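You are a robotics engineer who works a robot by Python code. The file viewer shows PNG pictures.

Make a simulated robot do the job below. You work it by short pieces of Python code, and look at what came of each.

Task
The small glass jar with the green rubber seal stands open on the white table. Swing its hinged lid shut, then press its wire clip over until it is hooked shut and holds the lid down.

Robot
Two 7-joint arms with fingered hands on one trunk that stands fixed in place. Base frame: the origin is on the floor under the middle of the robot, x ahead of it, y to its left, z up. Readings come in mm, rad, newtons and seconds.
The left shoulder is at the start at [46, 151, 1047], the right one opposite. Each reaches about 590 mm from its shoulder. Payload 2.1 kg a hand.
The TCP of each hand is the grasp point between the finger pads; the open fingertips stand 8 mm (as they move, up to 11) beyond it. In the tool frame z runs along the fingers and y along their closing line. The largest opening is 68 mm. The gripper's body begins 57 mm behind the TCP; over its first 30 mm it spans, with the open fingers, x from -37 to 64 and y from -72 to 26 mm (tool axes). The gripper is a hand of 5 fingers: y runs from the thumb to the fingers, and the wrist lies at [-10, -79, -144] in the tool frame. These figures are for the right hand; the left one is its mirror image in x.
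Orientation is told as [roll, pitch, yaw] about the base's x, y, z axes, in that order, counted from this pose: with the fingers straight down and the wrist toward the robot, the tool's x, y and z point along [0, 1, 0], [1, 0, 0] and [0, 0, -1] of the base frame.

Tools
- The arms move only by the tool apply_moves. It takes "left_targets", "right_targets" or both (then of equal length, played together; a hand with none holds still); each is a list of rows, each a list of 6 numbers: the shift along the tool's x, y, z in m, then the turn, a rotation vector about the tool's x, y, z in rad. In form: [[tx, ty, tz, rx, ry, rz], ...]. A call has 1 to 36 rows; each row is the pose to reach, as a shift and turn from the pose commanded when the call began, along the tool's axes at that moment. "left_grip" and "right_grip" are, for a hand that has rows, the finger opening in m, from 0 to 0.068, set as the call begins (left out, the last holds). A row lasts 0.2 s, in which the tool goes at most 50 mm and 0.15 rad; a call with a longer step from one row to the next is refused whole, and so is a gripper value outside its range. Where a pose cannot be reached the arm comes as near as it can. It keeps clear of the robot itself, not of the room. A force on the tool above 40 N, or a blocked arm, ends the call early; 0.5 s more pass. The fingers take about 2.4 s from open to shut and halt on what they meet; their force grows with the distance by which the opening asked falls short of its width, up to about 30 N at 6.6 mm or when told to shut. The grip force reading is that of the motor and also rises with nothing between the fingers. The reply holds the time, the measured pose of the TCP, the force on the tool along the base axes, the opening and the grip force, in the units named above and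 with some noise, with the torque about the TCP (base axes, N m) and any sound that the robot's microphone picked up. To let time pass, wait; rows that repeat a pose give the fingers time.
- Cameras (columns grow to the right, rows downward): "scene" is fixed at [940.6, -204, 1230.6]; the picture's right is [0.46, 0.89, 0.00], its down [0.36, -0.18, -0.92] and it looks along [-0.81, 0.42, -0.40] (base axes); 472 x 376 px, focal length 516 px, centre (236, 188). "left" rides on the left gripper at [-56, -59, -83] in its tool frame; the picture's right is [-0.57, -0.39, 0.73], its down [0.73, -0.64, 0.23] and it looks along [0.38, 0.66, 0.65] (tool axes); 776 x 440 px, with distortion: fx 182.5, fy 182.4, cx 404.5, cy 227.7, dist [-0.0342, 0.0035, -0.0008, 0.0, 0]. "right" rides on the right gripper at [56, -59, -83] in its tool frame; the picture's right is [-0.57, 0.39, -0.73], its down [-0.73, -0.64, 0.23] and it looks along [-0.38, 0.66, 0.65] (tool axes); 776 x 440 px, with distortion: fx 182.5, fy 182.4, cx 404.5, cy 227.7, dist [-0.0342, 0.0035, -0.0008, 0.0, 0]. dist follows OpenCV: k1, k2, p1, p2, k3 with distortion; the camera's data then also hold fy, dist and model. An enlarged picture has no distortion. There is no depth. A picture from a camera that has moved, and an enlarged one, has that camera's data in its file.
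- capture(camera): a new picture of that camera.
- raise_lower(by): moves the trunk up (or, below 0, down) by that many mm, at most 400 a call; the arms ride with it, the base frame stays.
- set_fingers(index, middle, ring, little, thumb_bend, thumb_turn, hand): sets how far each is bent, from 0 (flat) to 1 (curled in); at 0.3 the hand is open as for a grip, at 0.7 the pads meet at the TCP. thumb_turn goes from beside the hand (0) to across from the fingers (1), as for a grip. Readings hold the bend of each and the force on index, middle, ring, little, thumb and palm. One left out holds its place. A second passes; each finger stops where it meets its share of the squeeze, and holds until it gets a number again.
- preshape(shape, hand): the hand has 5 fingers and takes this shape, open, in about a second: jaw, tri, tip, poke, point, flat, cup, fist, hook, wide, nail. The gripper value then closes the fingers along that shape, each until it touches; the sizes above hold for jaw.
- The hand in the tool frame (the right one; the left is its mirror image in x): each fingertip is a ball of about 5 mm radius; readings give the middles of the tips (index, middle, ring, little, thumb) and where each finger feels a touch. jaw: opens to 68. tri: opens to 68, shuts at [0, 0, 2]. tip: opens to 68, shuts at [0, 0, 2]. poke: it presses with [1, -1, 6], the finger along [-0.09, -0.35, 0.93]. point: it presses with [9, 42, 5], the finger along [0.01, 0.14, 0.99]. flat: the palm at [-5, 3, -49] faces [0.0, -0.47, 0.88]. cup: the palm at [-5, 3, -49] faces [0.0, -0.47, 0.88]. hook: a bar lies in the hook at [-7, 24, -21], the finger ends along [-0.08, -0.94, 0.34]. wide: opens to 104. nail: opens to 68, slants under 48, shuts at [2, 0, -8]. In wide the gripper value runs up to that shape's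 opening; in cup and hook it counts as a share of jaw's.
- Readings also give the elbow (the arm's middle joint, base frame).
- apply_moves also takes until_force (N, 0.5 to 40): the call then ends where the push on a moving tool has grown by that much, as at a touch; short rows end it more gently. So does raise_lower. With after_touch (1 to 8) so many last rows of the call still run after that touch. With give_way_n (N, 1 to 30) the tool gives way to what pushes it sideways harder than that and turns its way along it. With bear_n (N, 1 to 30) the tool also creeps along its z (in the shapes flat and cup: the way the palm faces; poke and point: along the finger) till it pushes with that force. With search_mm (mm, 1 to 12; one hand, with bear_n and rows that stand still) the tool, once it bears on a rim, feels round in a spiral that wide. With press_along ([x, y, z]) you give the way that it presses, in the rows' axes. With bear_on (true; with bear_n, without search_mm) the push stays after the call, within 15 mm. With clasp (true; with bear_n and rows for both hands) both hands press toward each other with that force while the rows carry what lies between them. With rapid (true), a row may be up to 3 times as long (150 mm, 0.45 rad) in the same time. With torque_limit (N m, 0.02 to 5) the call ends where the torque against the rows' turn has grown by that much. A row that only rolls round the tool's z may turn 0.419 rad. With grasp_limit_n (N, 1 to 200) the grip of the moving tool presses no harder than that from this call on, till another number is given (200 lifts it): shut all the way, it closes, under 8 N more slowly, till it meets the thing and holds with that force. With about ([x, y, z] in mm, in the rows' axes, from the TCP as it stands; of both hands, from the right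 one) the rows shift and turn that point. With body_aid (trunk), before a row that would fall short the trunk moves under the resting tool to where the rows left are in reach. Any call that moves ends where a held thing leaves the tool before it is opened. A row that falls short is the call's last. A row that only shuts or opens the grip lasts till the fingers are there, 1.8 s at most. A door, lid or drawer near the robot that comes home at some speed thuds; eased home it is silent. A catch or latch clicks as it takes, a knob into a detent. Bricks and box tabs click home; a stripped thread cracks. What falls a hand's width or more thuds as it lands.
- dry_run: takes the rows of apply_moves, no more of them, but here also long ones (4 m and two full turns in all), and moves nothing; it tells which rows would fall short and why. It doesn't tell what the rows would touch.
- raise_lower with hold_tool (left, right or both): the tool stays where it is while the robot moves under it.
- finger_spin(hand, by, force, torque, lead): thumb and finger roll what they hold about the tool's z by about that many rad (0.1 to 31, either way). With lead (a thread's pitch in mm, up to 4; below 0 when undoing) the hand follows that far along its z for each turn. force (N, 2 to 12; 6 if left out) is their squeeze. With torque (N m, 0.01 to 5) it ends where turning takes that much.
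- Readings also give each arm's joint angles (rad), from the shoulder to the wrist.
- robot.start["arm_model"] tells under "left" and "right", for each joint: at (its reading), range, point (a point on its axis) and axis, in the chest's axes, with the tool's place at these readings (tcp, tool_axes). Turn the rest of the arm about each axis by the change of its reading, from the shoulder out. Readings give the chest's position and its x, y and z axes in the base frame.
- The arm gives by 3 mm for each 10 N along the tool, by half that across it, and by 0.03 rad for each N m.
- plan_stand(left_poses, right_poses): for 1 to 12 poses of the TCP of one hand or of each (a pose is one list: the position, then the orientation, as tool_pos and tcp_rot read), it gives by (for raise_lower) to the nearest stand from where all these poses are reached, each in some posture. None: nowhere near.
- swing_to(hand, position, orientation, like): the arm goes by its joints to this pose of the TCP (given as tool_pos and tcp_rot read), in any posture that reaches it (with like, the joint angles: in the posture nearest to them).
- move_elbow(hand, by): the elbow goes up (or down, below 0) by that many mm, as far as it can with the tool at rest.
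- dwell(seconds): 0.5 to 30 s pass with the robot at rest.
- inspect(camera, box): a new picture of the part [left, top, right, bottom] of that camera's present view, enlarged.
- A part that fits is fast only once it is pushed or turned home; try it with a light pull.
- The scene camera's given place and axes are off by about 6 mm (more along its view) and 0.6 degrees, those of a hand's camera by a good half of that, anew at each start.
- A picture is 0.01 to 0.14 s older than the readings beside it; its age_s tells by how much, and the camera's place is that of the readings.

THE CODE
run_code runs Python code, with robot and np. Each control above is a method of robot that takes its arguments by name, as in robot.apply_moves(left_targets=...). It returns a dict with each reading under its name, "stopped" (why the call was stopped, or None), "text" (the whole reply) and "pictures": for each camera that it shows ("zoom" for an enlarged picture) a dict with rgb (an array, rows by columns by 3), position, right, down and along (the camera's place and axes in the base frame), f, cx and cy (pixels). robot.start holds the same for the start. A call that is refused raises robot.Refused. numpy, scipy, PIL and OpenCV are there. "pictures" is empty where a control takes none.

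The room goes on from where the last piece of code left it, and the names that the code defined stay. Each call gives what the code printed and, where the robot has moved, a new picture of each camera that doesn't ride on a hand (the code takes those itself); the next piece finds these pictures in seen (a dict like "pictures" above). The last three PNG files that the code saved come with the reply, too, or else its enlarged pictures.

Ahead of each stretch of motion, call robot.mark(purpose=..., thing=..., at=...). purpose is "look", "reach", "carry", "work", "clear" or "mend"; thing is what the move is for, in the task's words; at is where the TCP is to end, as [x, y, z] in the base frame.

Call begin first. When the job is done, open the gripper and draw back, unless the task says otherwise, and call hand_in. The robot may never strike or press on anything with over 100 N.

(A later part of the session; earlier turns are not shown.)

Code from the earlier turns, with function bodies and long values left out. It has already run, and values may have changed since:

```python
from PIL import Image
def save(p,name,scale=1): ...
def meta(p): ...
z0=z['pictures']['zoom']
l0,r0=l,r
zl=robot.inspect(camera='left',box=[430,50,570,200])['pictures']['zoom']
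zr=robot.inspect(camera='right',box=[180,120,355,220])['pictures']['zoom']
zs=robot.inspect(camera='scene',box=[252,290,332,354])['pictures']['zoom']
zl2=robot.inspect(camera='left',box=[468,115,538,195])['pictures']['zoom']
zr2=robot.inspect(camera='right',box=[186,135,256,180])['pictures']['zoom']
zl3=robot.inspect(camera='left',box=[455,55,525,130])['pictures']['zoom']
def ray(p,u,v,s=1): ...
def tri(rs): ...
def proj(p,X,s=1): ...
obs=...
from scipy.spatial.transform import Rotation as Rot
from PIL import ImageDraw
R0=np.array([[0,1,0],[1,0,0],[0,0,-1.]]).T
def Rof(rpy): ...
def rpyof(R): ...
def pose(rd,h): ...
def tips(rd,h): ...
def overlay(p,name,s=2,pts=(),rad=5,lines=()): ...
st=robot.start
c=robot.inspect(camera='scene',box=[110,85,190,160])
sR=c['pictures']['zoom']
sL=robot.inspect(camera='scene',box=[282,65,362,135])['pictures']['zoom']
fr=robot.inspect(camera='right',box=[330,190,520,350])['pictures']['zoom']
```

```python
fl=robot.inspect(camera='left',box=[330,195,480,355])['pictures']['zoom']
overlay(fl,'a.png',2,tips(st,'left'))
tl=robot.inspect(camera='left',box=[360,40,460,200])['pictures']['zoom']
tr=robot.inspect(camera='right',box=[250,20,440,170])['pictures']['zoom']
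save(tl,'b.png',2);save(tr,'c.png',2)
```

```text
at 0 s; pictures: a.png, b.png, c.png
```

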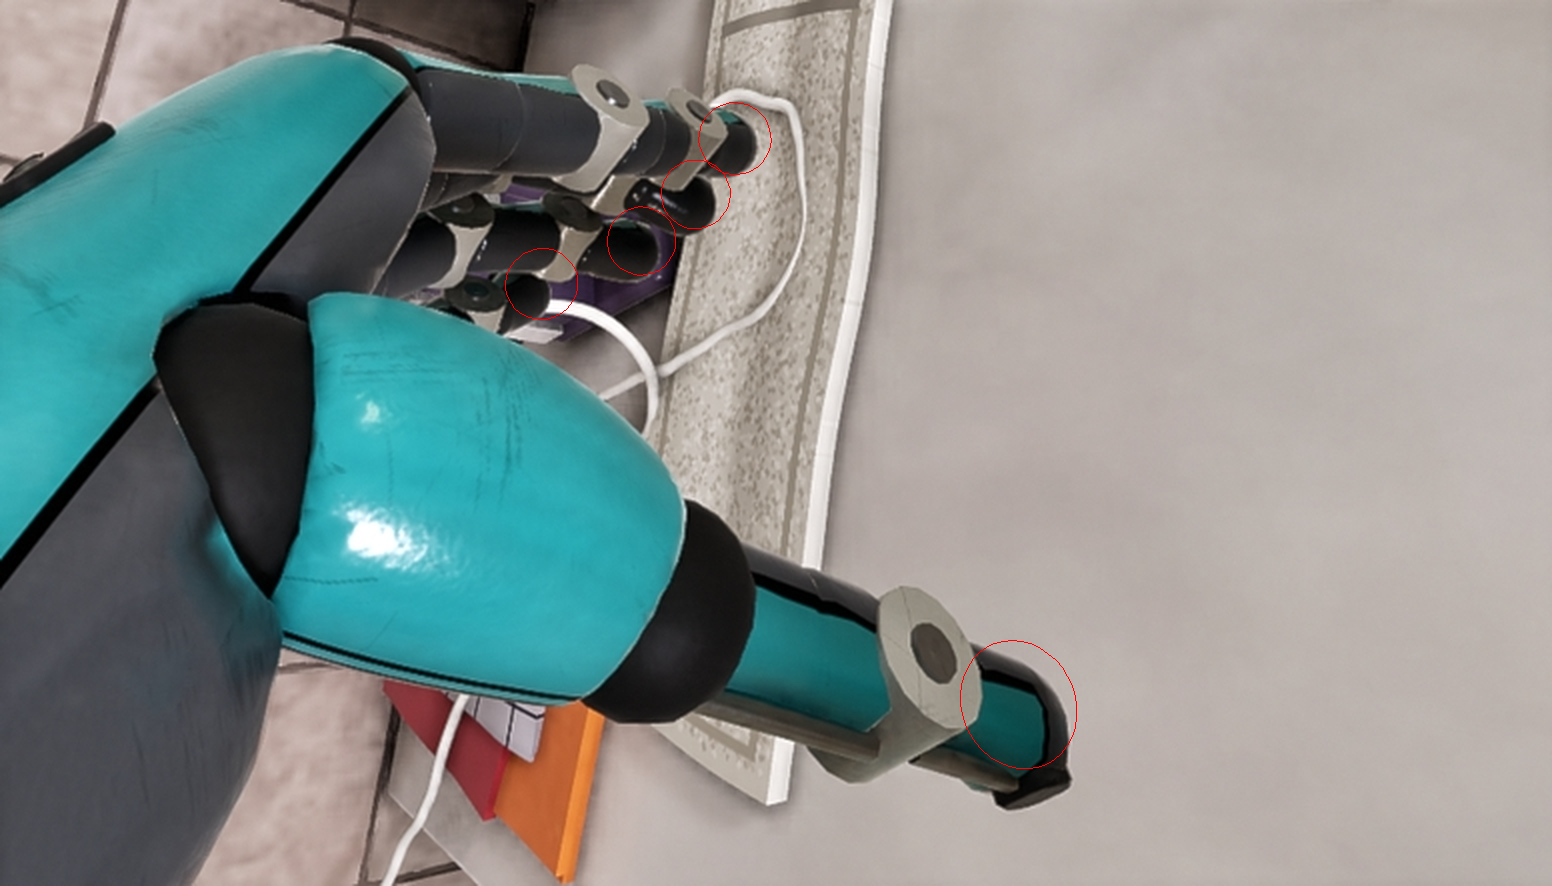

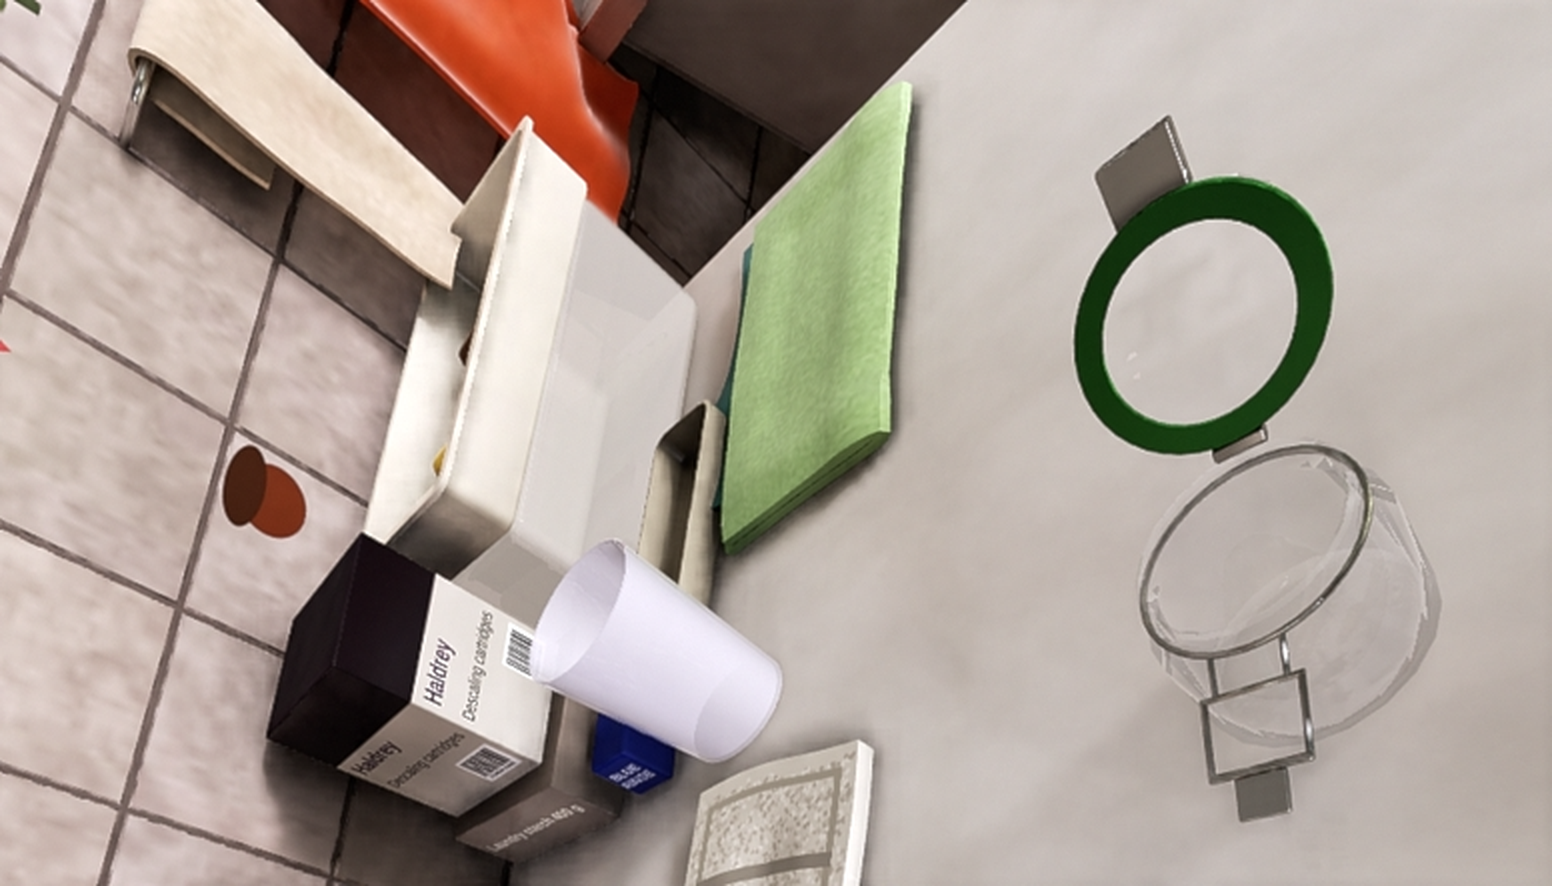

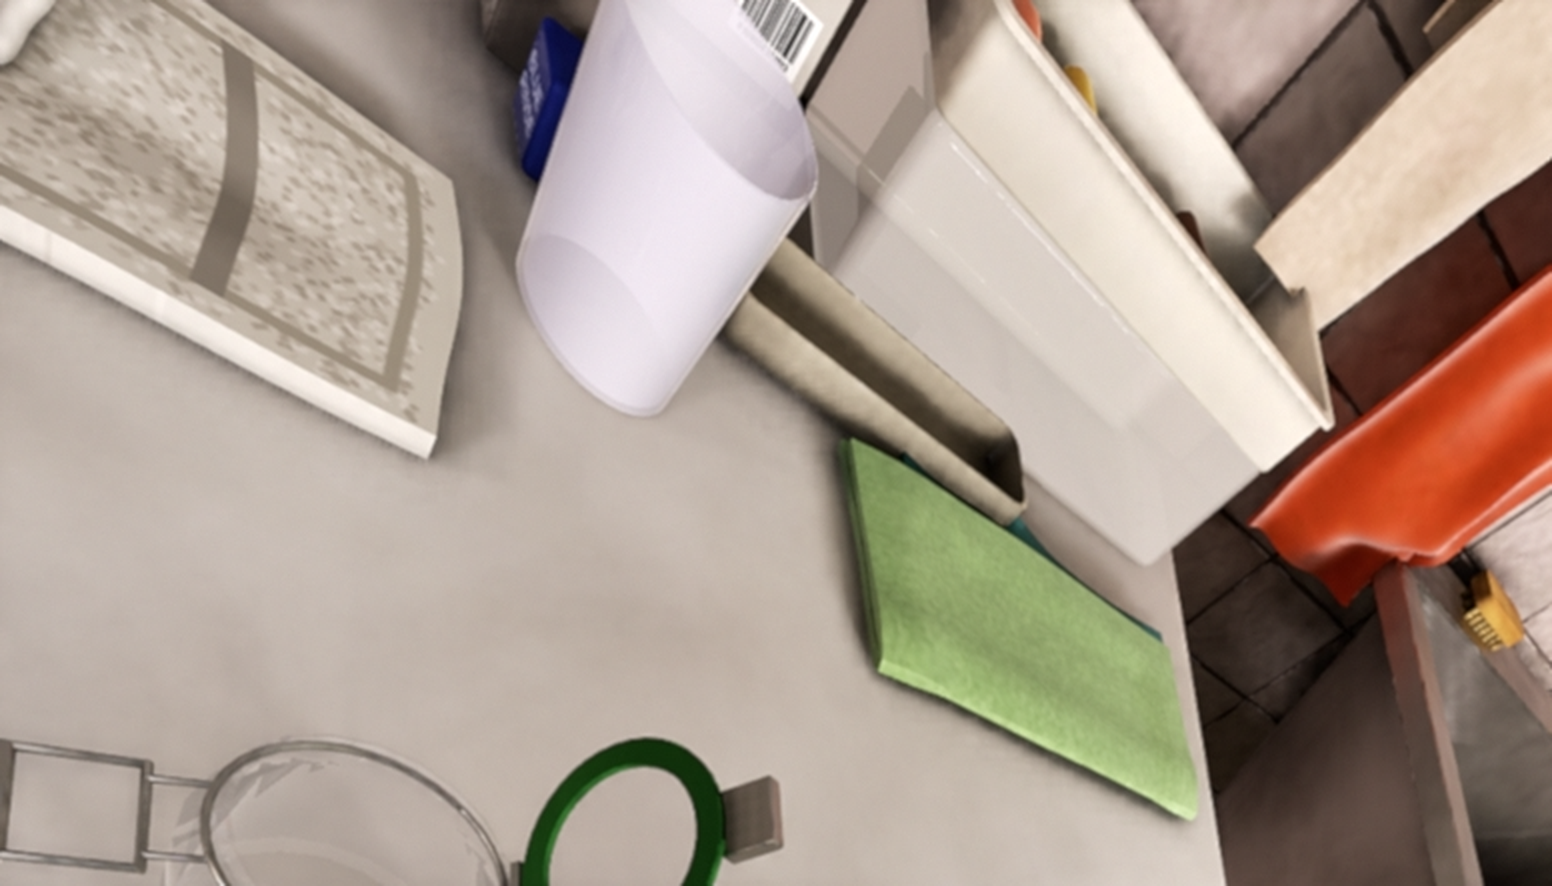

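```python
from scipy.optimize import least_squares
for p in (zl,zl2,zl3,fl,tl,l0): p['cam']='left'
for p in (zr,zr2,fr,tr,r0): p['cam']='right'
for p in (zs,z0,sR,sL): p['cam']='scene'
cal={k:np.zeros(6) for k in ('left','right','scene')}
def corr(p,c=None):
    c=cal[p['cam']] if c is None else c
    M=np.c_[p['right'],p['down'],p['along']]
    q=dict(p); q['position']=np.array(p['position'])+M@c[:3]
    M2=M@Rot.from_rotvec(c[3:]).as_matrix()
    q['right'],q['down'],q['along']=M2.T
    return q
obs.update({'mat':[(tl,873,749,2),(tr,428,459,2)],'matT':[(tl,860,740,2),(tr,436,435,2)],
 'gr1':[(tl,880,431,2),(tr,884,657,2)],'gr2':[(tl,724,543,2),(tr,852,438,2)],'tub':[(tl,527,117,2),(tr,1331,429,2)],'tow':[(tl,450,289,2),(tr,1254,247,2)]})
TR=tips(st,'right');TL=tips(st,'left')
known=[(sR,835,765,2.5,TR[0]),(sR,713,800,2.5,TR[1]),(sR,592,787,2.5,TR[2]),(sR,464,652,2.5,TR[3]),
(sL,661,793,2.5,TL[0]),(sL,746,797,2.5,TL[1]),(sL,833,758,2.5,TL[2]),(sL,304,617,2.5,TL[4]),
(fr,692,167,2,TR[0]),(fr,734,223,2,TR[1]),(fr,789,271,2,TR[2]),(fr,895,319,2,TR[3]),(fr,398,755,2,TR[4]),
(fl,724,144,2,TL[0]),(fl,685,204,2,TL[1]),(fl,627,250,2,TL[2]),(fl,521,298,2,TL[3]),(fl,1010,722,2,TL[4])]
def BA(obs,known):
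    names=list(obs)
    x0=np.r_[np.zeros(18),np.concatenate([tri([ray(*a) for a in obs[k]])[0] for k in names])]
    def res(x):
        c={'left':x[0:6],'right':x[6:12],'scene':x[12:18]}
        r=[x[0:3]/2.2,x[3:6]/0.004,x[6:9]/2.2,x[9:12]/0.004,x[12:15]/np.array([4,4,7]),x[15:18]/0.007]
        for i,k in enumerate(names):
            X=x[18+3*i:21+3*i]
            for p,u_,v_,s in obs[k]:
                o,d=ray(corr(p,c[p['cam']]),u_,v_,s); D=np.linalg.norm(X-o)
                r.append(np.cross(X-o,d)/(0.3+0.0007*D))
        for p,u_,v_,s,X in known:
            o,d=ray(corr(p,c[p['cam']]),u_,v_,s); r.append(np.cross(X-o,d)/0.9)
        return np.concatenate(r)
    S=least_squares(res,x0,x_scale='jac'); x=S.x
    C=np.linalg.inv(S.jac.T@S.jac); sd=np.sqrt(np.diag(C))
    cal.update({'left':x[0:6],'right':x[6:12],'scene':x[12:18]})
    print('cost',S.cost,cal)
    P={}
    for i,k in enumerate(names):
        P[k]=x[18+3*i:21+3*i]; print(k,P[k],sd[18+3*i:21+3*i].round(1),tri([ray(corr(a[0]),*a[1:]) for a in obs[k]])[1])
    return P
P=BA(obs,known)
```

```text
cost 13.810380530227821 {'left': array([ 1.819, -1.328,  0.913, -0.002, -0.001,  0.002]), 'right': array([ 0.136,  0.866,  2.705, -0.006,  0.005, -0.   ]), 'scene': array([-2.134, -2.483,  0.89 ,  0.005,  0.001, -0.003])}
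pivA [450.663 134.52  799.494] [1.1 0.7 1.6] [0.3, 0.3]
pivB [472.616 156.894 799.764] [0.9 0.7 1.1] [0.1, 0.1, 0.1]
barA [432.859 151.922 791.54 ] [0.9 0.7 1.1] [0.1, 0.1, 0.1]
barB [455.14  174.152 791.465] [0.9 0.7 1.1] [0.2, 0.3, 0.2]
tabA [428.15  168.084 786.306] [0.9 0.7 1.1] [0.1, 0.1, 0.1]
tabB [438.903 178.74  786.527] [0.9 0.7 1.1] [0.3, 0.3, 0.0]
tonA [542.177  49.746 894.181] [1.  0.6 0.9] [0.2, 0.2, 0.3]
tonB [557.075  65.17  894.17 ] [1.1 0.6 0.9] [0.2, 0.3, 0.2]
hinA [514.812  81.09  812.962] [1.  0.7 1.1] [0.1, 0.5, 0.5]
hinB [526.031  92.457 813.561] [1.  0.7 1.1] [0.4, 0.5, 0.2]
mat [670.229 248.769 737.289] [3.1 1.5 3. ] [0.1, 0.1]
matT [669.245 248.604 750.043] [3.  1.4 2.9] [0.5, 0.5]
gr1 [829.395 111.503 745.312] [5.4 1.2 3.8] [0.7, 0.7]
gr2 [917.547 215.205 748.748] [7.  1.9 4.3] [0.5, 0.5]
tub [1167.98    73.475  913.232] [13.8  1.7  3.7] [0.8, 0.8]
tow [1216.376  191.78   905.175] [14.6  2.3  3.9] [0.2, 0.2]
at 0 s; pictures: none, as the robot has not moved
```

```python
wv=(P['pivB']-P['pivA'])+(P['barB']-P['barA'])+(P['tonB']-P['tonA']); print(np.degrees(np.arctan2(wv[1],wv[0])))
uv=(P['tabA']+P['tabB']-P['tonA']-P['tonB']); uv[2]=0; U=uv/np.linalg.norm(uv); Z=np.array([0,0,1.]); W=np.cross(U,Z); print(U,W)
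def circfit(ob,c0,th0,r0,fixth=False):
    def res(x):
        th=th0 if fixth else x[4]
        n=-U*np.sin(th)+Z*np.cos(th); r=[]
        for p,u_,v_,s in ob:
            o,d=ray(corr(p),u_,v_,s); t=((x[:3]-o)@n)/(d@n); r.append((np.linalg.norm(o+t*d-x[:3])-x[3])*abs(d@n)**.5)
        return r
    S=least_squares(res,np.r_[c0,r0,th0]); return S.x,np.abs(S.fun).max()
ring=[(zl2,*a,2) for a in [(838,62),(955,180),(880,345),(615,479),(501,370),(598,183),(715,99)]]+[(zr,*a,2) for a in [(745,253),(573,370),(670,535),(870,605),(1027,475),(920,313)]]+[(zs,*a,2.5) for a in [(1075,540),(720,781),(272,460),(863,308),(400,690)]]
print(circfit(ring,[493,113,805],0,35,True))
gin=[(zl3,*a,2) for a in [(780,291),(947,465),(705,719),(544,540),(620,360),(880,645),(890,335),(600,675)]]+[(zr,*a,2) for a in [(1238,279),(1316,380),(1168,548),(1086,455),(1125,335),(1275,490)]]
gx,e=circfit(gin,[534,73,848],2.0,25);print(gx,np.degrees(gx[4]),e)
C=circfit(ring,[493,113,805],0,35,True)[0][:3].copy(); C[2]=0
def J(X): X=np.array(X)-C; return np.stack([X@U,X@W,X@Z],-1)
def B(u,w,z): return C+u*U+w*W+z*Z
for k in list(P)[:10]: print(k,J(P[k]))
print('seal',J(gx[:3]))
z1=robot.inspect(camera='scene',box=[250,310,335,376])['pictures']['zoom'];z1['cam']='scene'
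z2=robot.inspect(camera='right',box=[285,138,350,195])['pictures']['zoom'];z2['cam']='right'
import cv2
def enh(p,name,s):
    g=np.asarray(p['rgb']).astype(np.float32); b=cv2.medianBlur(np.asarray(p['rgb']).astype(np.uint8),51).astype(np.float32)
    save({'rgb':np.clip(128+(g-b)*5,0,255)},name,s)
enh(z1,'a.png',2.5);enh(z2,'b.png',2);save(z2,'c.png',2)
```

```text
45.43036236747105
[-0.708  0.707  0.   ] [ 0.707  0.708 -0.   ]
(array([493.948, 113.11 , 805.504,  34.971,   0.   ]), np.float64(0.6295917191022752))
[530.57   76.452 849.7    28.087   2.012] 115.28550508337493 0.9447487721808028
pivA [ 45.757 -15.439 799.494]
pivB [ 46.034  15.905 799.764]
barA [ 70.651 -15.708 791.54 ]
barB [ 70.595  15.766 791.465]
tabA [ 85.403  -7.6   786.306]
tabB [ 85.326   7.538 786.527]
tonA [-78.901 -10.752 894.181]
tonB [-78.542  10.69  894.17 ]
hinA [-37.389  -7.912 812.962]
hinB [-37.295   8.059 813.561]
seal [-51.816  -0.058 849.7  ]
at 0 s; pictures: a.png, b.png, c.png
```

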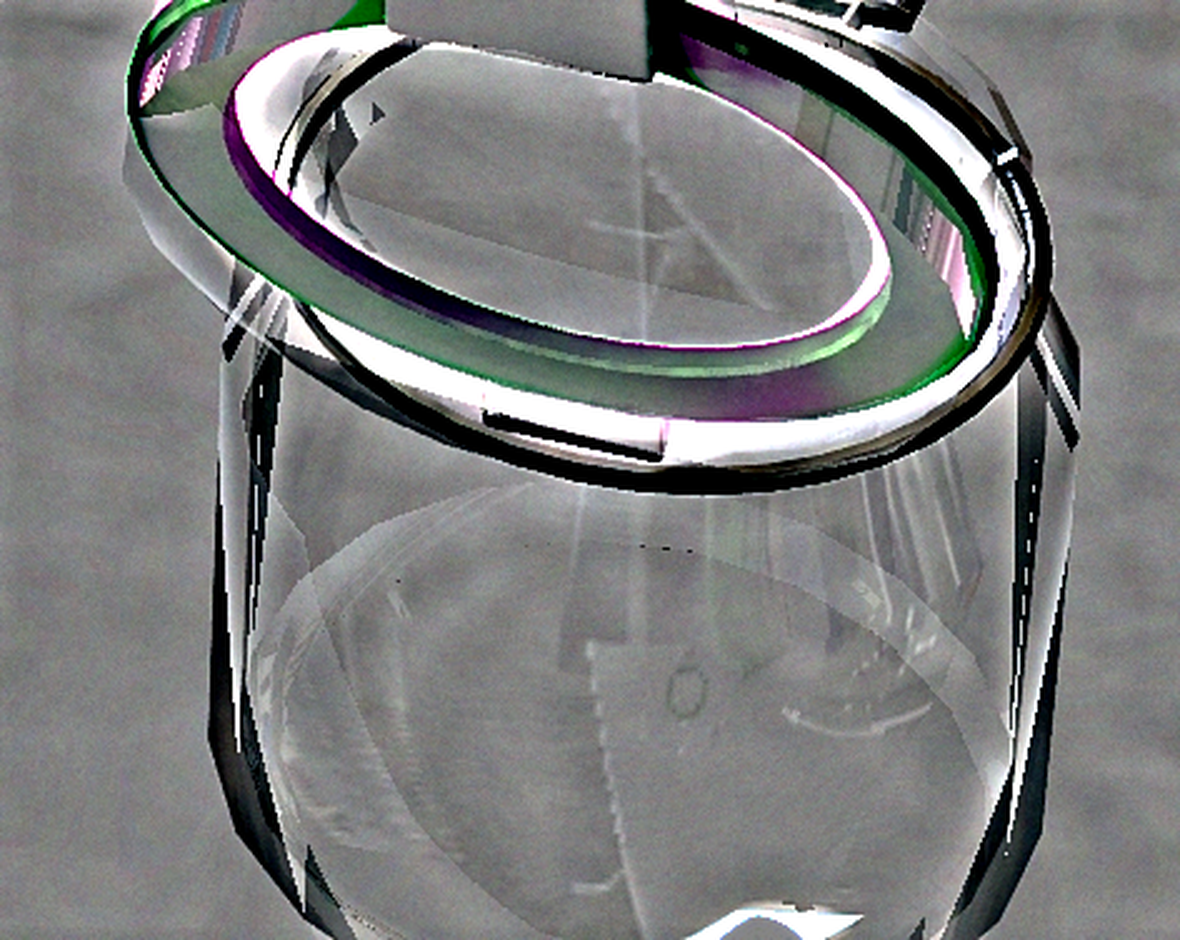

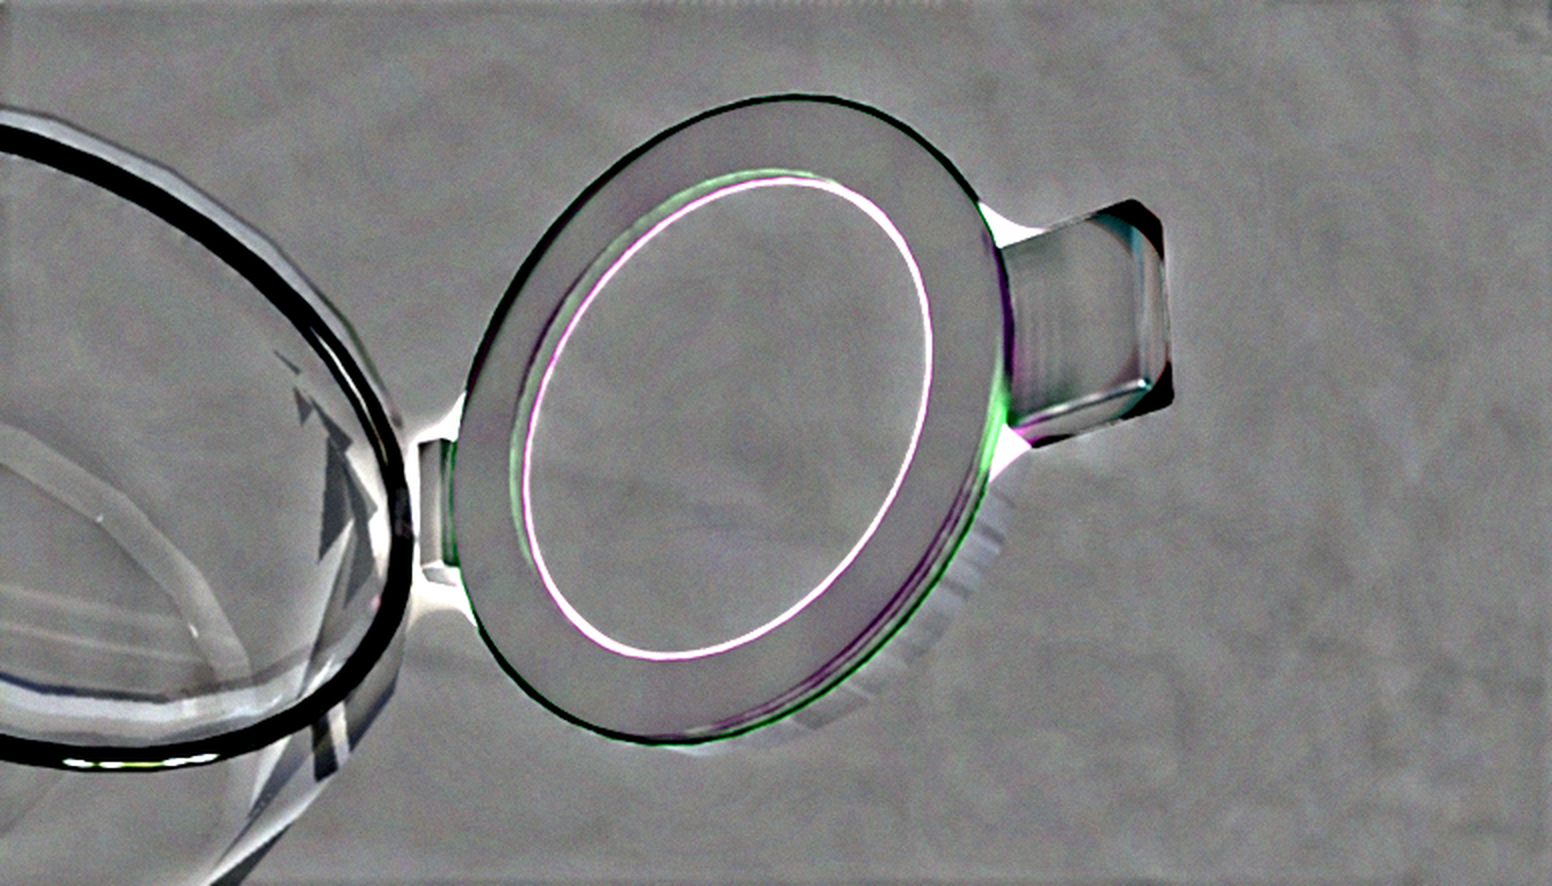

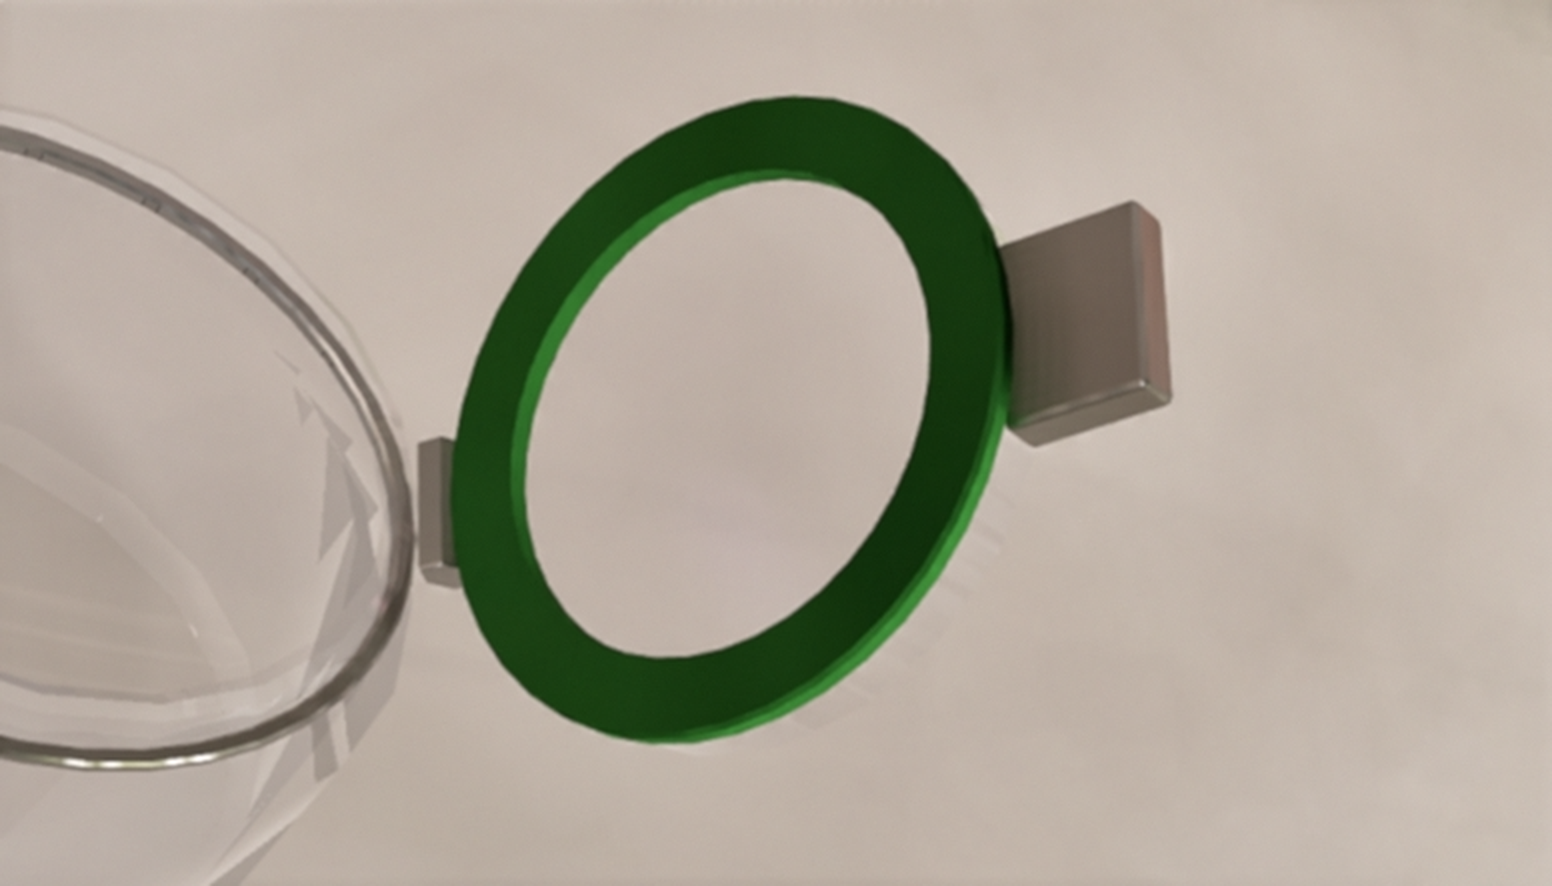

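```python
HU,HZ=-38.,814.2
def lidax(th):
    t=np.radians(th); return U*np.cos(t)+Z*np.sin(t), -U*np.sin(t)+Z*np.cos(t)
def L(th,r,w,n):
    e,nn=lidax(th); return B(HU,0,HZ)+r*e+w*W+n*nn
T=np.linspace(0,2*np.pi,60)
def lidlines(th,thick=10,t0=1,t1=5.5):
    ls=[[L(th,38+36.5*np.cos(t),36.5*np.sin(t),n) for t in T] for n in (-2.5,thick)]
    for n in (t0,t1): ls.append([L(th,r,w,n) for r,w in [(73,-11),(90,-11),(90,11),(73,11),(73,-11)]])
    return ls
def jarlines():
    return [[B(r*np.cos(t),r*np.sin(t),z) for t in T] for r,z in [(34,811.7),(39.5,792),(39.5,742)]]
overlay(corr(z1),'a.png',2.5,lines=lidlines(115)+jarlines())
overlay(corr(z2),'b.png',2,lines=lidlines(115)+jarlines())
overlay(corr(zl),'c.png',2,lines=lidlines(115)+jarlines())
```

```text
at 0 s; pictures: a.png, b.png, c.png
```

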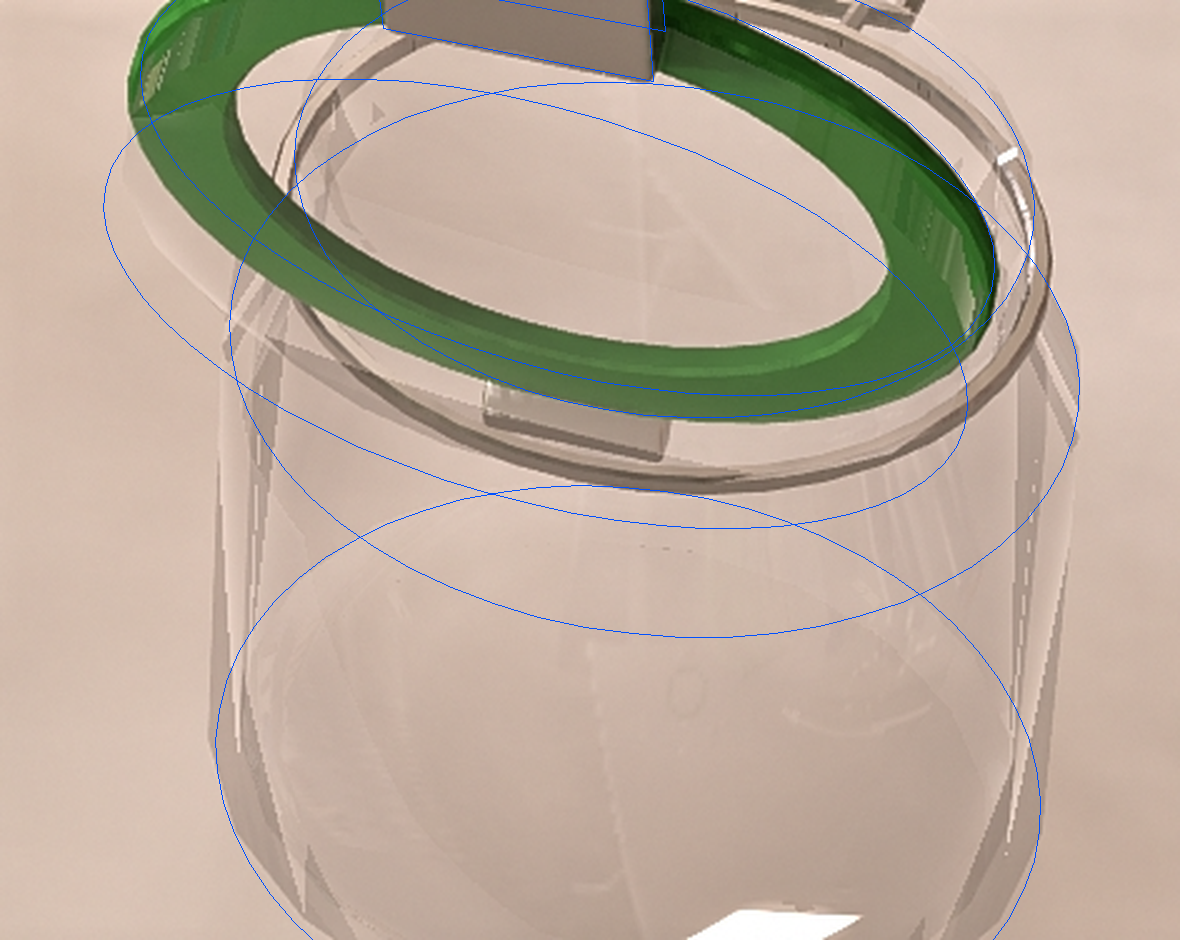

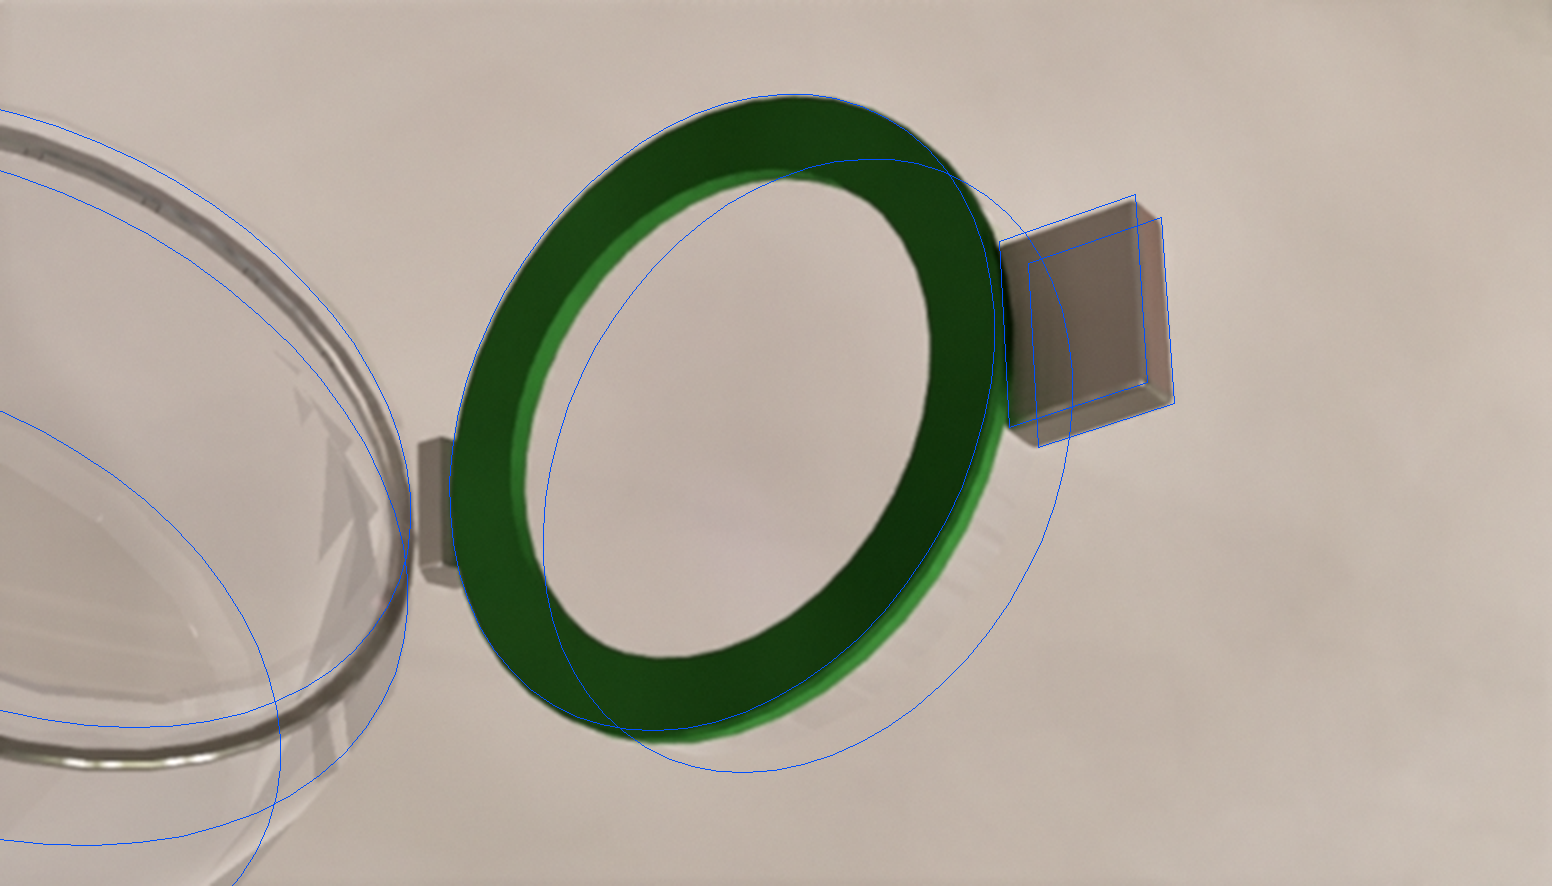

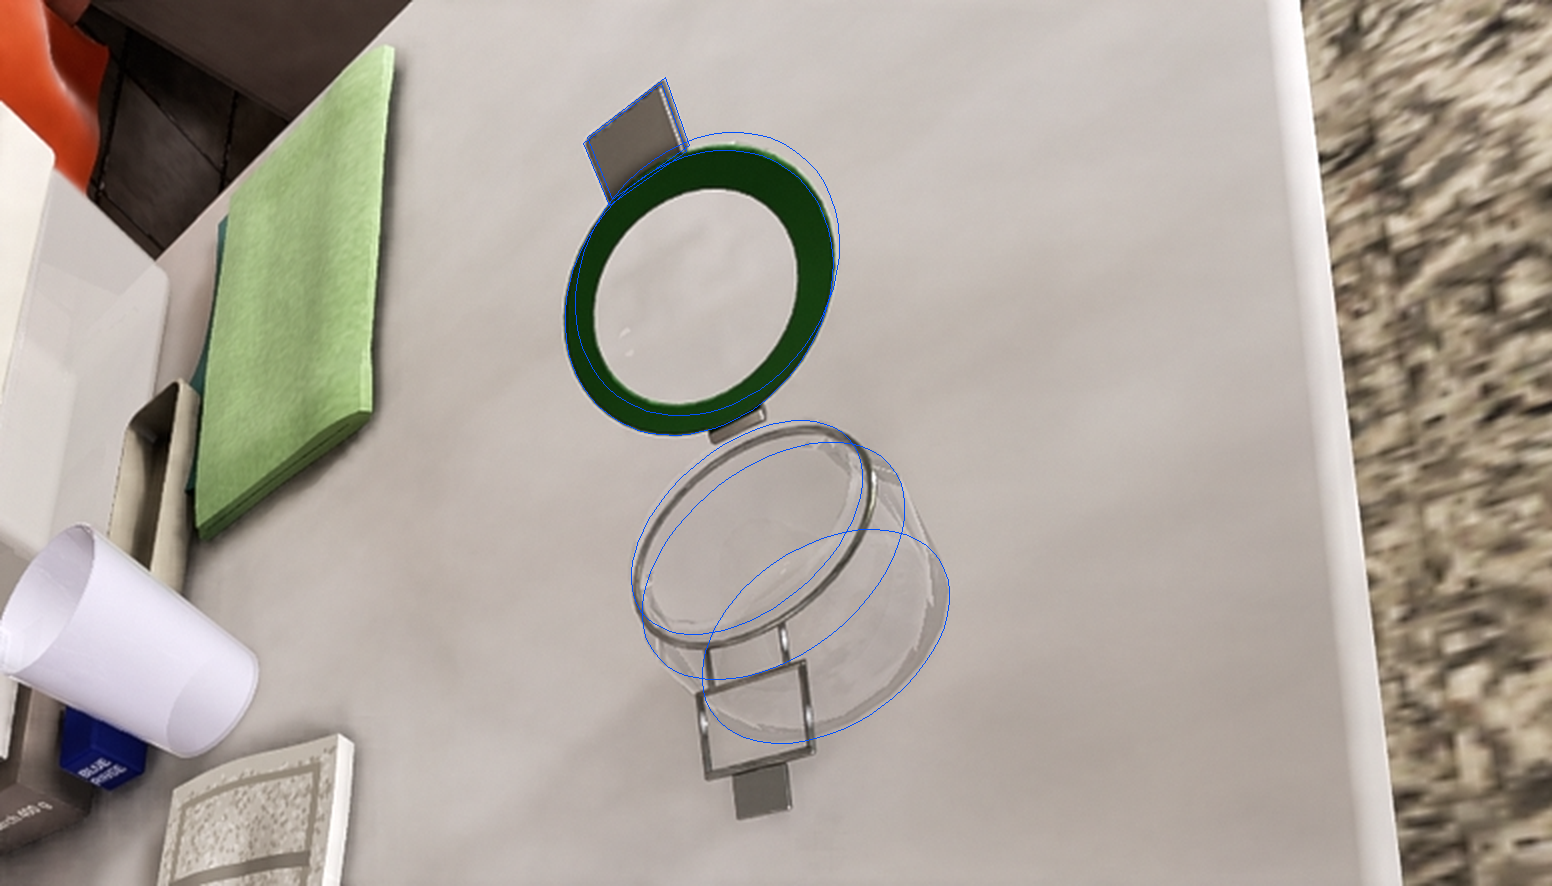

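```python
AM=st['arm_model']
def fk(h,q,rd,dz=0):
    m=AM[h]; R=np.eye(3); t=np.zeros(3); pts=[]
    for i in range(7):
        a=np.array(m['axis'][i]);p=np.array(m['point'][i]); pts.append(R@p+t)
        Ri=Rot.from_rotvec(a/np.linalg.norm(a)*(q[i]-m['at'][i])).as_matrix()
        t=R@(p-Ri@p)+t; R=R@Ri
    Rc=np.array(rd['chest axes']).T; pc=np.array(rd['chest position'])+[0,0,dz]
    return pc+Rc@(R@np.array(m['tcp'])+t), Rc@R@np.array(m['tool_axes']).T, np.array([pc+Rc@p for p in pts])
def ik(h,p,R,q0,rd,dz=0):
    rg=np.array(AM[h]['range']); mid=rg.mean(1); half=(rg[:,1]-rg[:,0])/2
    def res(q):
        a,b,_=fk(h,q,rd,dz); return np.r_[a-p,200*Rot.from_matrix(b@R.T).as_rotvec(),2*(q-q0),1.5*((q-mid)/half)**3]
    S=least_squares(res,np.clip(q0,rg[:,0]+.02,rg[:,1]-.02),bounds=(rg[:,0]+.01,rg[:,1]-.01)); return S.x,np.linalg.norm(S.fun[:6])
def RR(th,a,b=0):
    e,n=lidax(th); a=np.radians(a); b=np.radians(b); d=np.cos(b)*W-np.sin(b)*e
    z=np.cos(a)*d-np.sin(a)*n; y=np.sin(a)*d+np.cos(a)*n
    return np.c_[np.cross(y,z),y,z]
def RL(p,yaw=0):
    p=np.radians(p); d=Rot.from_euler('z',yaw,degrees=True).apply(-U)
    z=d*np.cos(p)-Z*np.sin(p); y=d*np.sin(p)+Z*np.cos(p); return np.c_[np.cross(y,z),y,z]
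def at(X,R,loc): return (X-R@np.array(loc,float),R)
thR=[0,-12,4.5]
rp=[at(L(th,84,-4,-7),RR(th,25,10),thR) for th in (115,90,60,30,8)]+[at(B(-3,3,827),RR(0,55,0),[-7,39,3])]
thL=[0,-39,1]
lp=[at(B(u,0,z),RL(35),thL) for u,z in [(125,790),(80,780),(80,820),(42,836)]]
for dz in (0,-80,-120,-160):
    print('dz',dz)
    for h,ps in (('right',rp),('left',lp)):
        q=np.array(st[h+'_joint angles']); p0,Ra=pose(st,h); p0=p0+[0,0,dz]
        for p,R in ps:
            rv=Rot.from_matrix(Ra.T@R).as_rotvec()
            for s in np.linspace(0,1,7)[1:]:
                q,e=ik(h,p0+(p-p0)*s,Ra@Rot.from_rotvec(rv*s).as_matrix(),q,st,dz)
            p0,Ra=p,R; pts=fk(h,q,st,dz)[2]
            print(h,q.round(2),round(e,1),'elbow',pts[3].round(),'wrist',pts[5].round())
print(robot.plan_stand(right_poses=[list(p)+list(rpyof(R)) for p,R in rp])['text'])
print(robot.plan_stand(left_poses=[list(p)+list(rpyof(R)) for p,R in lp])['text'])
```

```text
dz 0
right [ 1.14 -0.07 -0.66  0.52 -1.53  0.32 -2.3 ] 0.6 elbow [ 241. -119.  953.] wrist [430. -58. 910.]
right [ 0.95 -0.06 -0.64  0.94 -2.61  0.28 -1.72] 0.1 elbow [ 221. -123.  918.] wrist [400. -28. 917.]
right [ 0.71 -0.29 -0.35  1.09 -2.85  0.23 -2.43] 0.1 elbow [181. -80. 890.] wrist [364.   8. 900.]
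right [ 0.64 -0.31 -0.47  0.99 -2.8  -0.08 -2.98] 0.1 elbow [167. -74. 882.] wrist [339.  33. 861.]
right [ 0.92 -0.39 -0.69  0.25 -2.85 -0.67 -2.99] 12.7 elbow [199. -53. 925.] wrist [342.  39. 814.]
right [ 1.06  0.12 -1.27  1.02 -2.6   0.18 -2.73] 0.0 elbow [ 228. -153.  925.] wrist [372. -17. 879.]
left [ 0.39  0.38  0.23  1.23  1.89 -1.11 -1.57] 0.1 elbow [123. 236. 860.] wrist [312. 309. 840.]
left [ 0.54  0.27  0.2   1.03  1.8  -1.09 -1.66] 0.0 elbow [154. 213. 867.] wrist [344. 277. 830.]
left [ 0.51  0.3   0.17  1.26  1.74 -1.04 -1.43] 0.0 elbow [149. 220. 866.] wrist [344. 277. 870.]
left [ 0.64  0.26  0.09  1.19  1.68 -0.97 -1.39] 0.0 elbow [172. 209. 877.] wrist [371. 250. 886.]
dz -80
right [ 1.34  0.15 -1.1   0.9  -2.02  0.34 -1.25] 0.0 elbow [ 256. -161.  904.] wrist [431. -59. 909.]
right [ 1.22  0.13 -0.96  1.17 -2.74  0.48 -1.1 ] 0.0 elbow [ 248. -158.  882.] wrist [400. -28. 917.]
right [ 0.79 -0.39 -0.19  1.3  -2.85  0.55 -2.54] 9.5 elbow [190. -63. 827.] wrist [370.   1. 896.]
right [ 0.66 -0.37 -0.36  1.3  -2.85  0.28 -2.99] 9.0 elbow [170. -64. 808.] wrist [345.  26. 857.]
right [ 0.75 -0.17 -0.66  1.15 -2.85 -0.01 -2.99] 23.5 elbow [ 188. -100.  808.] wrist [350.  23. 821.]
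right [ 1.19  0.21 -1.2   1.31 -2.54  0.46 -2.69] 0.0 elbow [ 242. -173.  872.] wrist [372. -17. 879.]
left [ 0.39  0.51  0.19  1.55  1.83 -1.   -1.18] 0.0 elbow [120. 262. 793.] wrist [312. 309. 840.]
left [ 0.52  0.39  0.11  1.42  1.72 -0.97 -1.23] 0.0 elbow [148. 236. 793.] wrist [344. 277. 830.]
left [ 0.57  0.44  0.09  1.53  1.66 -0.96 -1.03] 0.0 elbow [155. 246. 802.] wrist [344. 277. 870.]
left [ 0.72  0.39 -0.01  1.43  1.57 -0.91 -0.99] 0.0 elbow [181. 233. 815.] wrist [371. 250. 886.]
dz -120
right [ 1.43  0.17 -1.09  0.95 -2.06  0.43 -1.15] 0.0 elbow [ 260. -166.  883.] wrist [431. -59. 909.]
right [ 1.4   0.18 -1.12  1.2  -2.66  0.53 -0.95] 0.0 elbow [ 259. -168.  876.] wrist [400. -28. 917.]
right [ 0.89 -0.39 -0.18  1.33 -2.85  0.66 -2.49] 15.8 elbow [203. -64. 802.] wrist [375.  -4. 894.]
right [ 0.72 -0.39 -0.32  1.38 -2.85  0.42 -2.99] 15.0 elbow [179. -60. 778.] wrist [349.  21. 854.]
right [ 0.79 -0.17 -0.62  1.29 -2.85  0.17 -2.99] 25.1 elbow [194. -99. 774.] wrist [351.  21. 822.]
right [ 1.28  0.22 -1.17  1.38 -2.46  0.57 -2.69] 0.0 elbow [ 250. -176.  850.] wrist [372. -17. 879.]
left [ 0.44  0.59  0.16  1.65  1.8  -0.96 -1.  ] 0.0 elbow [126. 276. 766.] wrist [312. 309. 840.]
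left [ 0.57  0.47  0.06  1.53  1.69 -0.93 -1.03] 0.0 elbow [154. 250. 764.] wrist [344. 277. 830.]
left [ 0.65  0.51  0.05  1.6   1.62 -0.94 -0.85] 0.0 elbow [164. 259. 777.] wrist [344. 277. 870.]
left [ 0.81  0.44 -0.06  1.49  1.53 -0.9  -0.81] 0.0 elbow [191. 243. 791.] wrist [371. 250. 886.]
dz -160
right [ 1.53  0.17 -1.09  0.95 -2.01  0.51 -1.13] 0.0 elbow [ 264. -165.  866.] wrist [431. -59. 909.]
right [ 1.58  0.21 -1.24  1.19 -2.52  0.55 -0.88] 0.0 elbow [ 264. -172.  873.] wrist [400. -28. 917.]
right [ 1.51  0.16 -1.2   1.35 -2.85  0.68 -1.15] 11.5 elbow [ 263. -162.  859.] wrist [370.   3. 911.]
right [ 0.83 -0.39 -0.31  1.42 -2.85  0.54 -2.94] 21.7 elbow [194. -61. 753.] wrist [354.  15. 853.]
right [ 0.85 -0.19 -0.58  1.38 -2.85  0.33 -2.99] 25.8 elbow [203. -95. 745.] wrist [351.  20. 823.]
right [ 1.39  0.23 -1.17  1.41 -2.38  0.65 -2.68] 0.0 elbow [ 257. -178.  834.] wrist [372. -17. 879.]
left [ 0.52  0.68  0.13  1.71  1.79 -0.93 -0.83] 0.0 elbow [134. 291. 743.] wrist [312. 309. 840.]
left [ 0.65  0.55  0.01  1.6   1.66 -0.9  -0.85] 0.0 elbow [162. 265. 740.] wrist [344. 277. 830.]
left [ 0.76  0.58 -0.    1.63  1.59 -0.94 -0.69] 0.0 elbow [175. 271. 757.] wrist [344. 277. 870.]
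left [ 0.92  0.5  -0.12  1.51  1.5  -0.91 -0.66] 0.0 elbow [202. 253. 772.] wrist [371. 250. 886.]
by: -200.0
by: -100.0
at 0 s; pictures: scene
```

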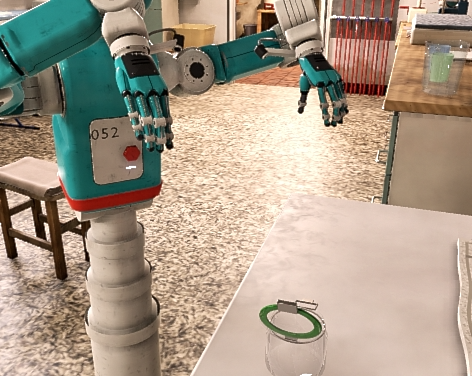

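```python
def ikm(h,p,R,q0,rd,dz=0,wq=0.5):
    rg=np.array(AM[h]['range']); mid=rg.mean(1); half=(rg[:,1]-rg[:,0])/2
    def res(q):
        a,b,_=fk(h,q,rd,dz); return np.r_[a-p,200*Rot.from_matrix(b@R.T).as_rotvec(),wq*(q-q0),4*((q-mid)/half)**5]
    S=least_squares(res,np.clip(q0,rg[:,0]+.02,rg[:,1]-.02),bounds=(rg[:,0]+.01,rg[:,1]-.01),max_nfev=60); return S.x,np.linalg.norm(S.fun[:6])
def chk(h,ps,dz,q=None,rd=None,n=3):
    rd=st if rd is None else rd
    q=np.array(rd[h+'_joint angles']); p0,Ra=pose(rd,h); p0=p0+[0,0,dz]
    for p,R in ps:
        rv=Rot.from_matrix(Ra.T@R).as_rotvec()
        for s in np.linspace(0,1,n+1)[1:]:
            q,e=ikm(h,p0+(p-p0)*s,Ra@Rot.from_rotvec(rv*s).as_matrix(),q,rd,dz)
        p0,Ra=p,R; pts=fk(h,q,rd,dz)[2]
        print(h,q.round(2),round(e,1),'elbow',pts[3].round(),'wrist',pts[5].round())
import time
t0=time.time()
for dz in (-60,-130):
  for name,seq in (('A',[(115,115,25,10),(90,90,25,10),(60,60,25,10),(30,30,25,10),(8,8,25,10)]),
                 ('B',[(115,105,20,30),(90,85,20,30),(60,60,25,25),(30,40,30,15),(8,25,35,10)])):
    print(dz,name)
    chk('right',[at(L(th,84,-4,-7),RR(ph,a,b),thR) for th,ph,a,b in seq]+[rp[-1]],dz)
print(time.time()-t0)
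```

```text
-60 A
right [ 1.42  0.17 -1.4   0.84 -1.84  0.16 -1.17] 0.0 elbow [ 258. -163.  934.] wrist [431. -59. 909.]
right [ 1.04 -0.01 -0.65  1.13 -2.71  0.5  -1.51] 0.3 elbow [ 232. -133.  873.] wrist [400. -28. 917.]
right [ 0.75 -0.39 -0.2   1.27 -2.85  0.48 -2.56] 5.8 elbow [184. -63. 841.] wrist [368.   3. 897.]
right [ 0.64 -0.36 -0.38  1.25 -2.85  0.2  -2.99] 5.9 elbow [166. -66. 825.] wrist [343.  29. 858.]
right [ 0.75 -0.17 -0.68  1.06 -2.85 -0.11 -2.99] 22.3 elbow [187. -98. 828.] wrist [349.  25. 820.]
right [ 1.22  0.21 -1.33  1.26 -2.63  0.36 -2.52] 0.2 elbow [ 243. -173.  895.] wrist [372. -17. 880.]
-60 B
right [ 1.61  0.09 -1.51  0.74 -1.74  0.55 -1.35] 0.0 elbow [ 265. -146.  973.] wrist [440. -45. 967.]
right [ 1.77  0.12 -1.81  1.12 -2.38  0.62 -0.65] 0.1 elbow [ 265. -153. 1000.] wrist [397.  -1. 970.]
right [ 1.96 -0.05 -2.24  1.31 -2.85  0.74 -0.1 ] 1.0 elbow [ 259. -121. 1030.] wrist [357.  31. 937.]
right [ 2.05 -0.36 -2.56  1.3  -2.85  0.87  0.06] 34.0 elbow [ 239.  -60. 1038.] wrist [329.  64. 906.]
right [ 1.99 -0.39 -2.56  1.24 -2.85  0.81 -0.23] 54.6 elbow [ 239.  -55. 1026.] wrist [327.  73. 895.]
right [ 1.22  0.21 -1.33  1.26 -2.63  0.36 -2.52] 0.2 elbow [ 244. -173.  895.] wrist [372. -17. 880.]
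-130 A
right [ 1.62  0.22 -1.46  0.95 -1.9   0.29 -0.94] 0.0 elbow [ 264. -174.  905.] wrist [431. -59. 909.]
right [ 1.42  0.18 -1.11  1.2  -2.63  0.55 -0.97] 0.2 elbow [ 260. -168.  872.] wrist [400. -28. 917.]
right [ 1.01 -0.19 -0.44  1.33 -2.85  0.67 -2.12] 16.8 elbow [225. -99. 802.] wrist [377.  -6. 900.]
right [ 0.75 -0.39 -0.32  1.39 -2.85  0.45 -2.98] 16.8 elbow [182. -60. 771.] wrist [350.  19. 853.]
right [ 0.8  -0.17 -0.61  1.32 -2.85  0.21 -2.99] 25.3 elbow [196. -99. 766.] wrist [351.  21. 822.]
right [ 1.52  0.28 -1.49  1.39 -2.5   0.45 -2.33] 0.1 elbow [ 260. -186.  883.] wrist [372. -17. 880.]
-130 B
right [ 1.77  0.07 -1.47  0.7  -1.64  0.71 -1.4 ] 0.0 elbow [ 264. -141.  939.] wrist [440. -45. 967.]
right [ 1.92  0.12 -1.72  1.09 -2.11  0.7  -0.89] 0.0 elbow [ 260. -152.  964.] wrist [397.  -1. 969.]
right [ 1.99  0.07 -1.93  1.34 -2.63  0.77 -0.55] 0.2 elbow [ 257. -143.  975.] wrist [357.  30. 936.]
right [ 2.29 -0.33 -2.56  1.4  -2.85  0.76  0.16] 20.1 elbow [ 223.  -68. 1015.] wrist [333.  53. 894.]
right [ 2.23 -0.39 -2.56  1.37 -2.85  0.78 -0.1 ] 39.5 elbow [ 224.  -56. 1002.] wrist [326.  68. 876.]
right [ 1.52  0.28 -1.49  1.39 -2.5   0.45 -2.33] 0.1 elbow [ 260. -186.  883.] wrist [372. -17. 880.]
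1.760636329650879
at 0 s; pictures: none, as the robot has not moved
```

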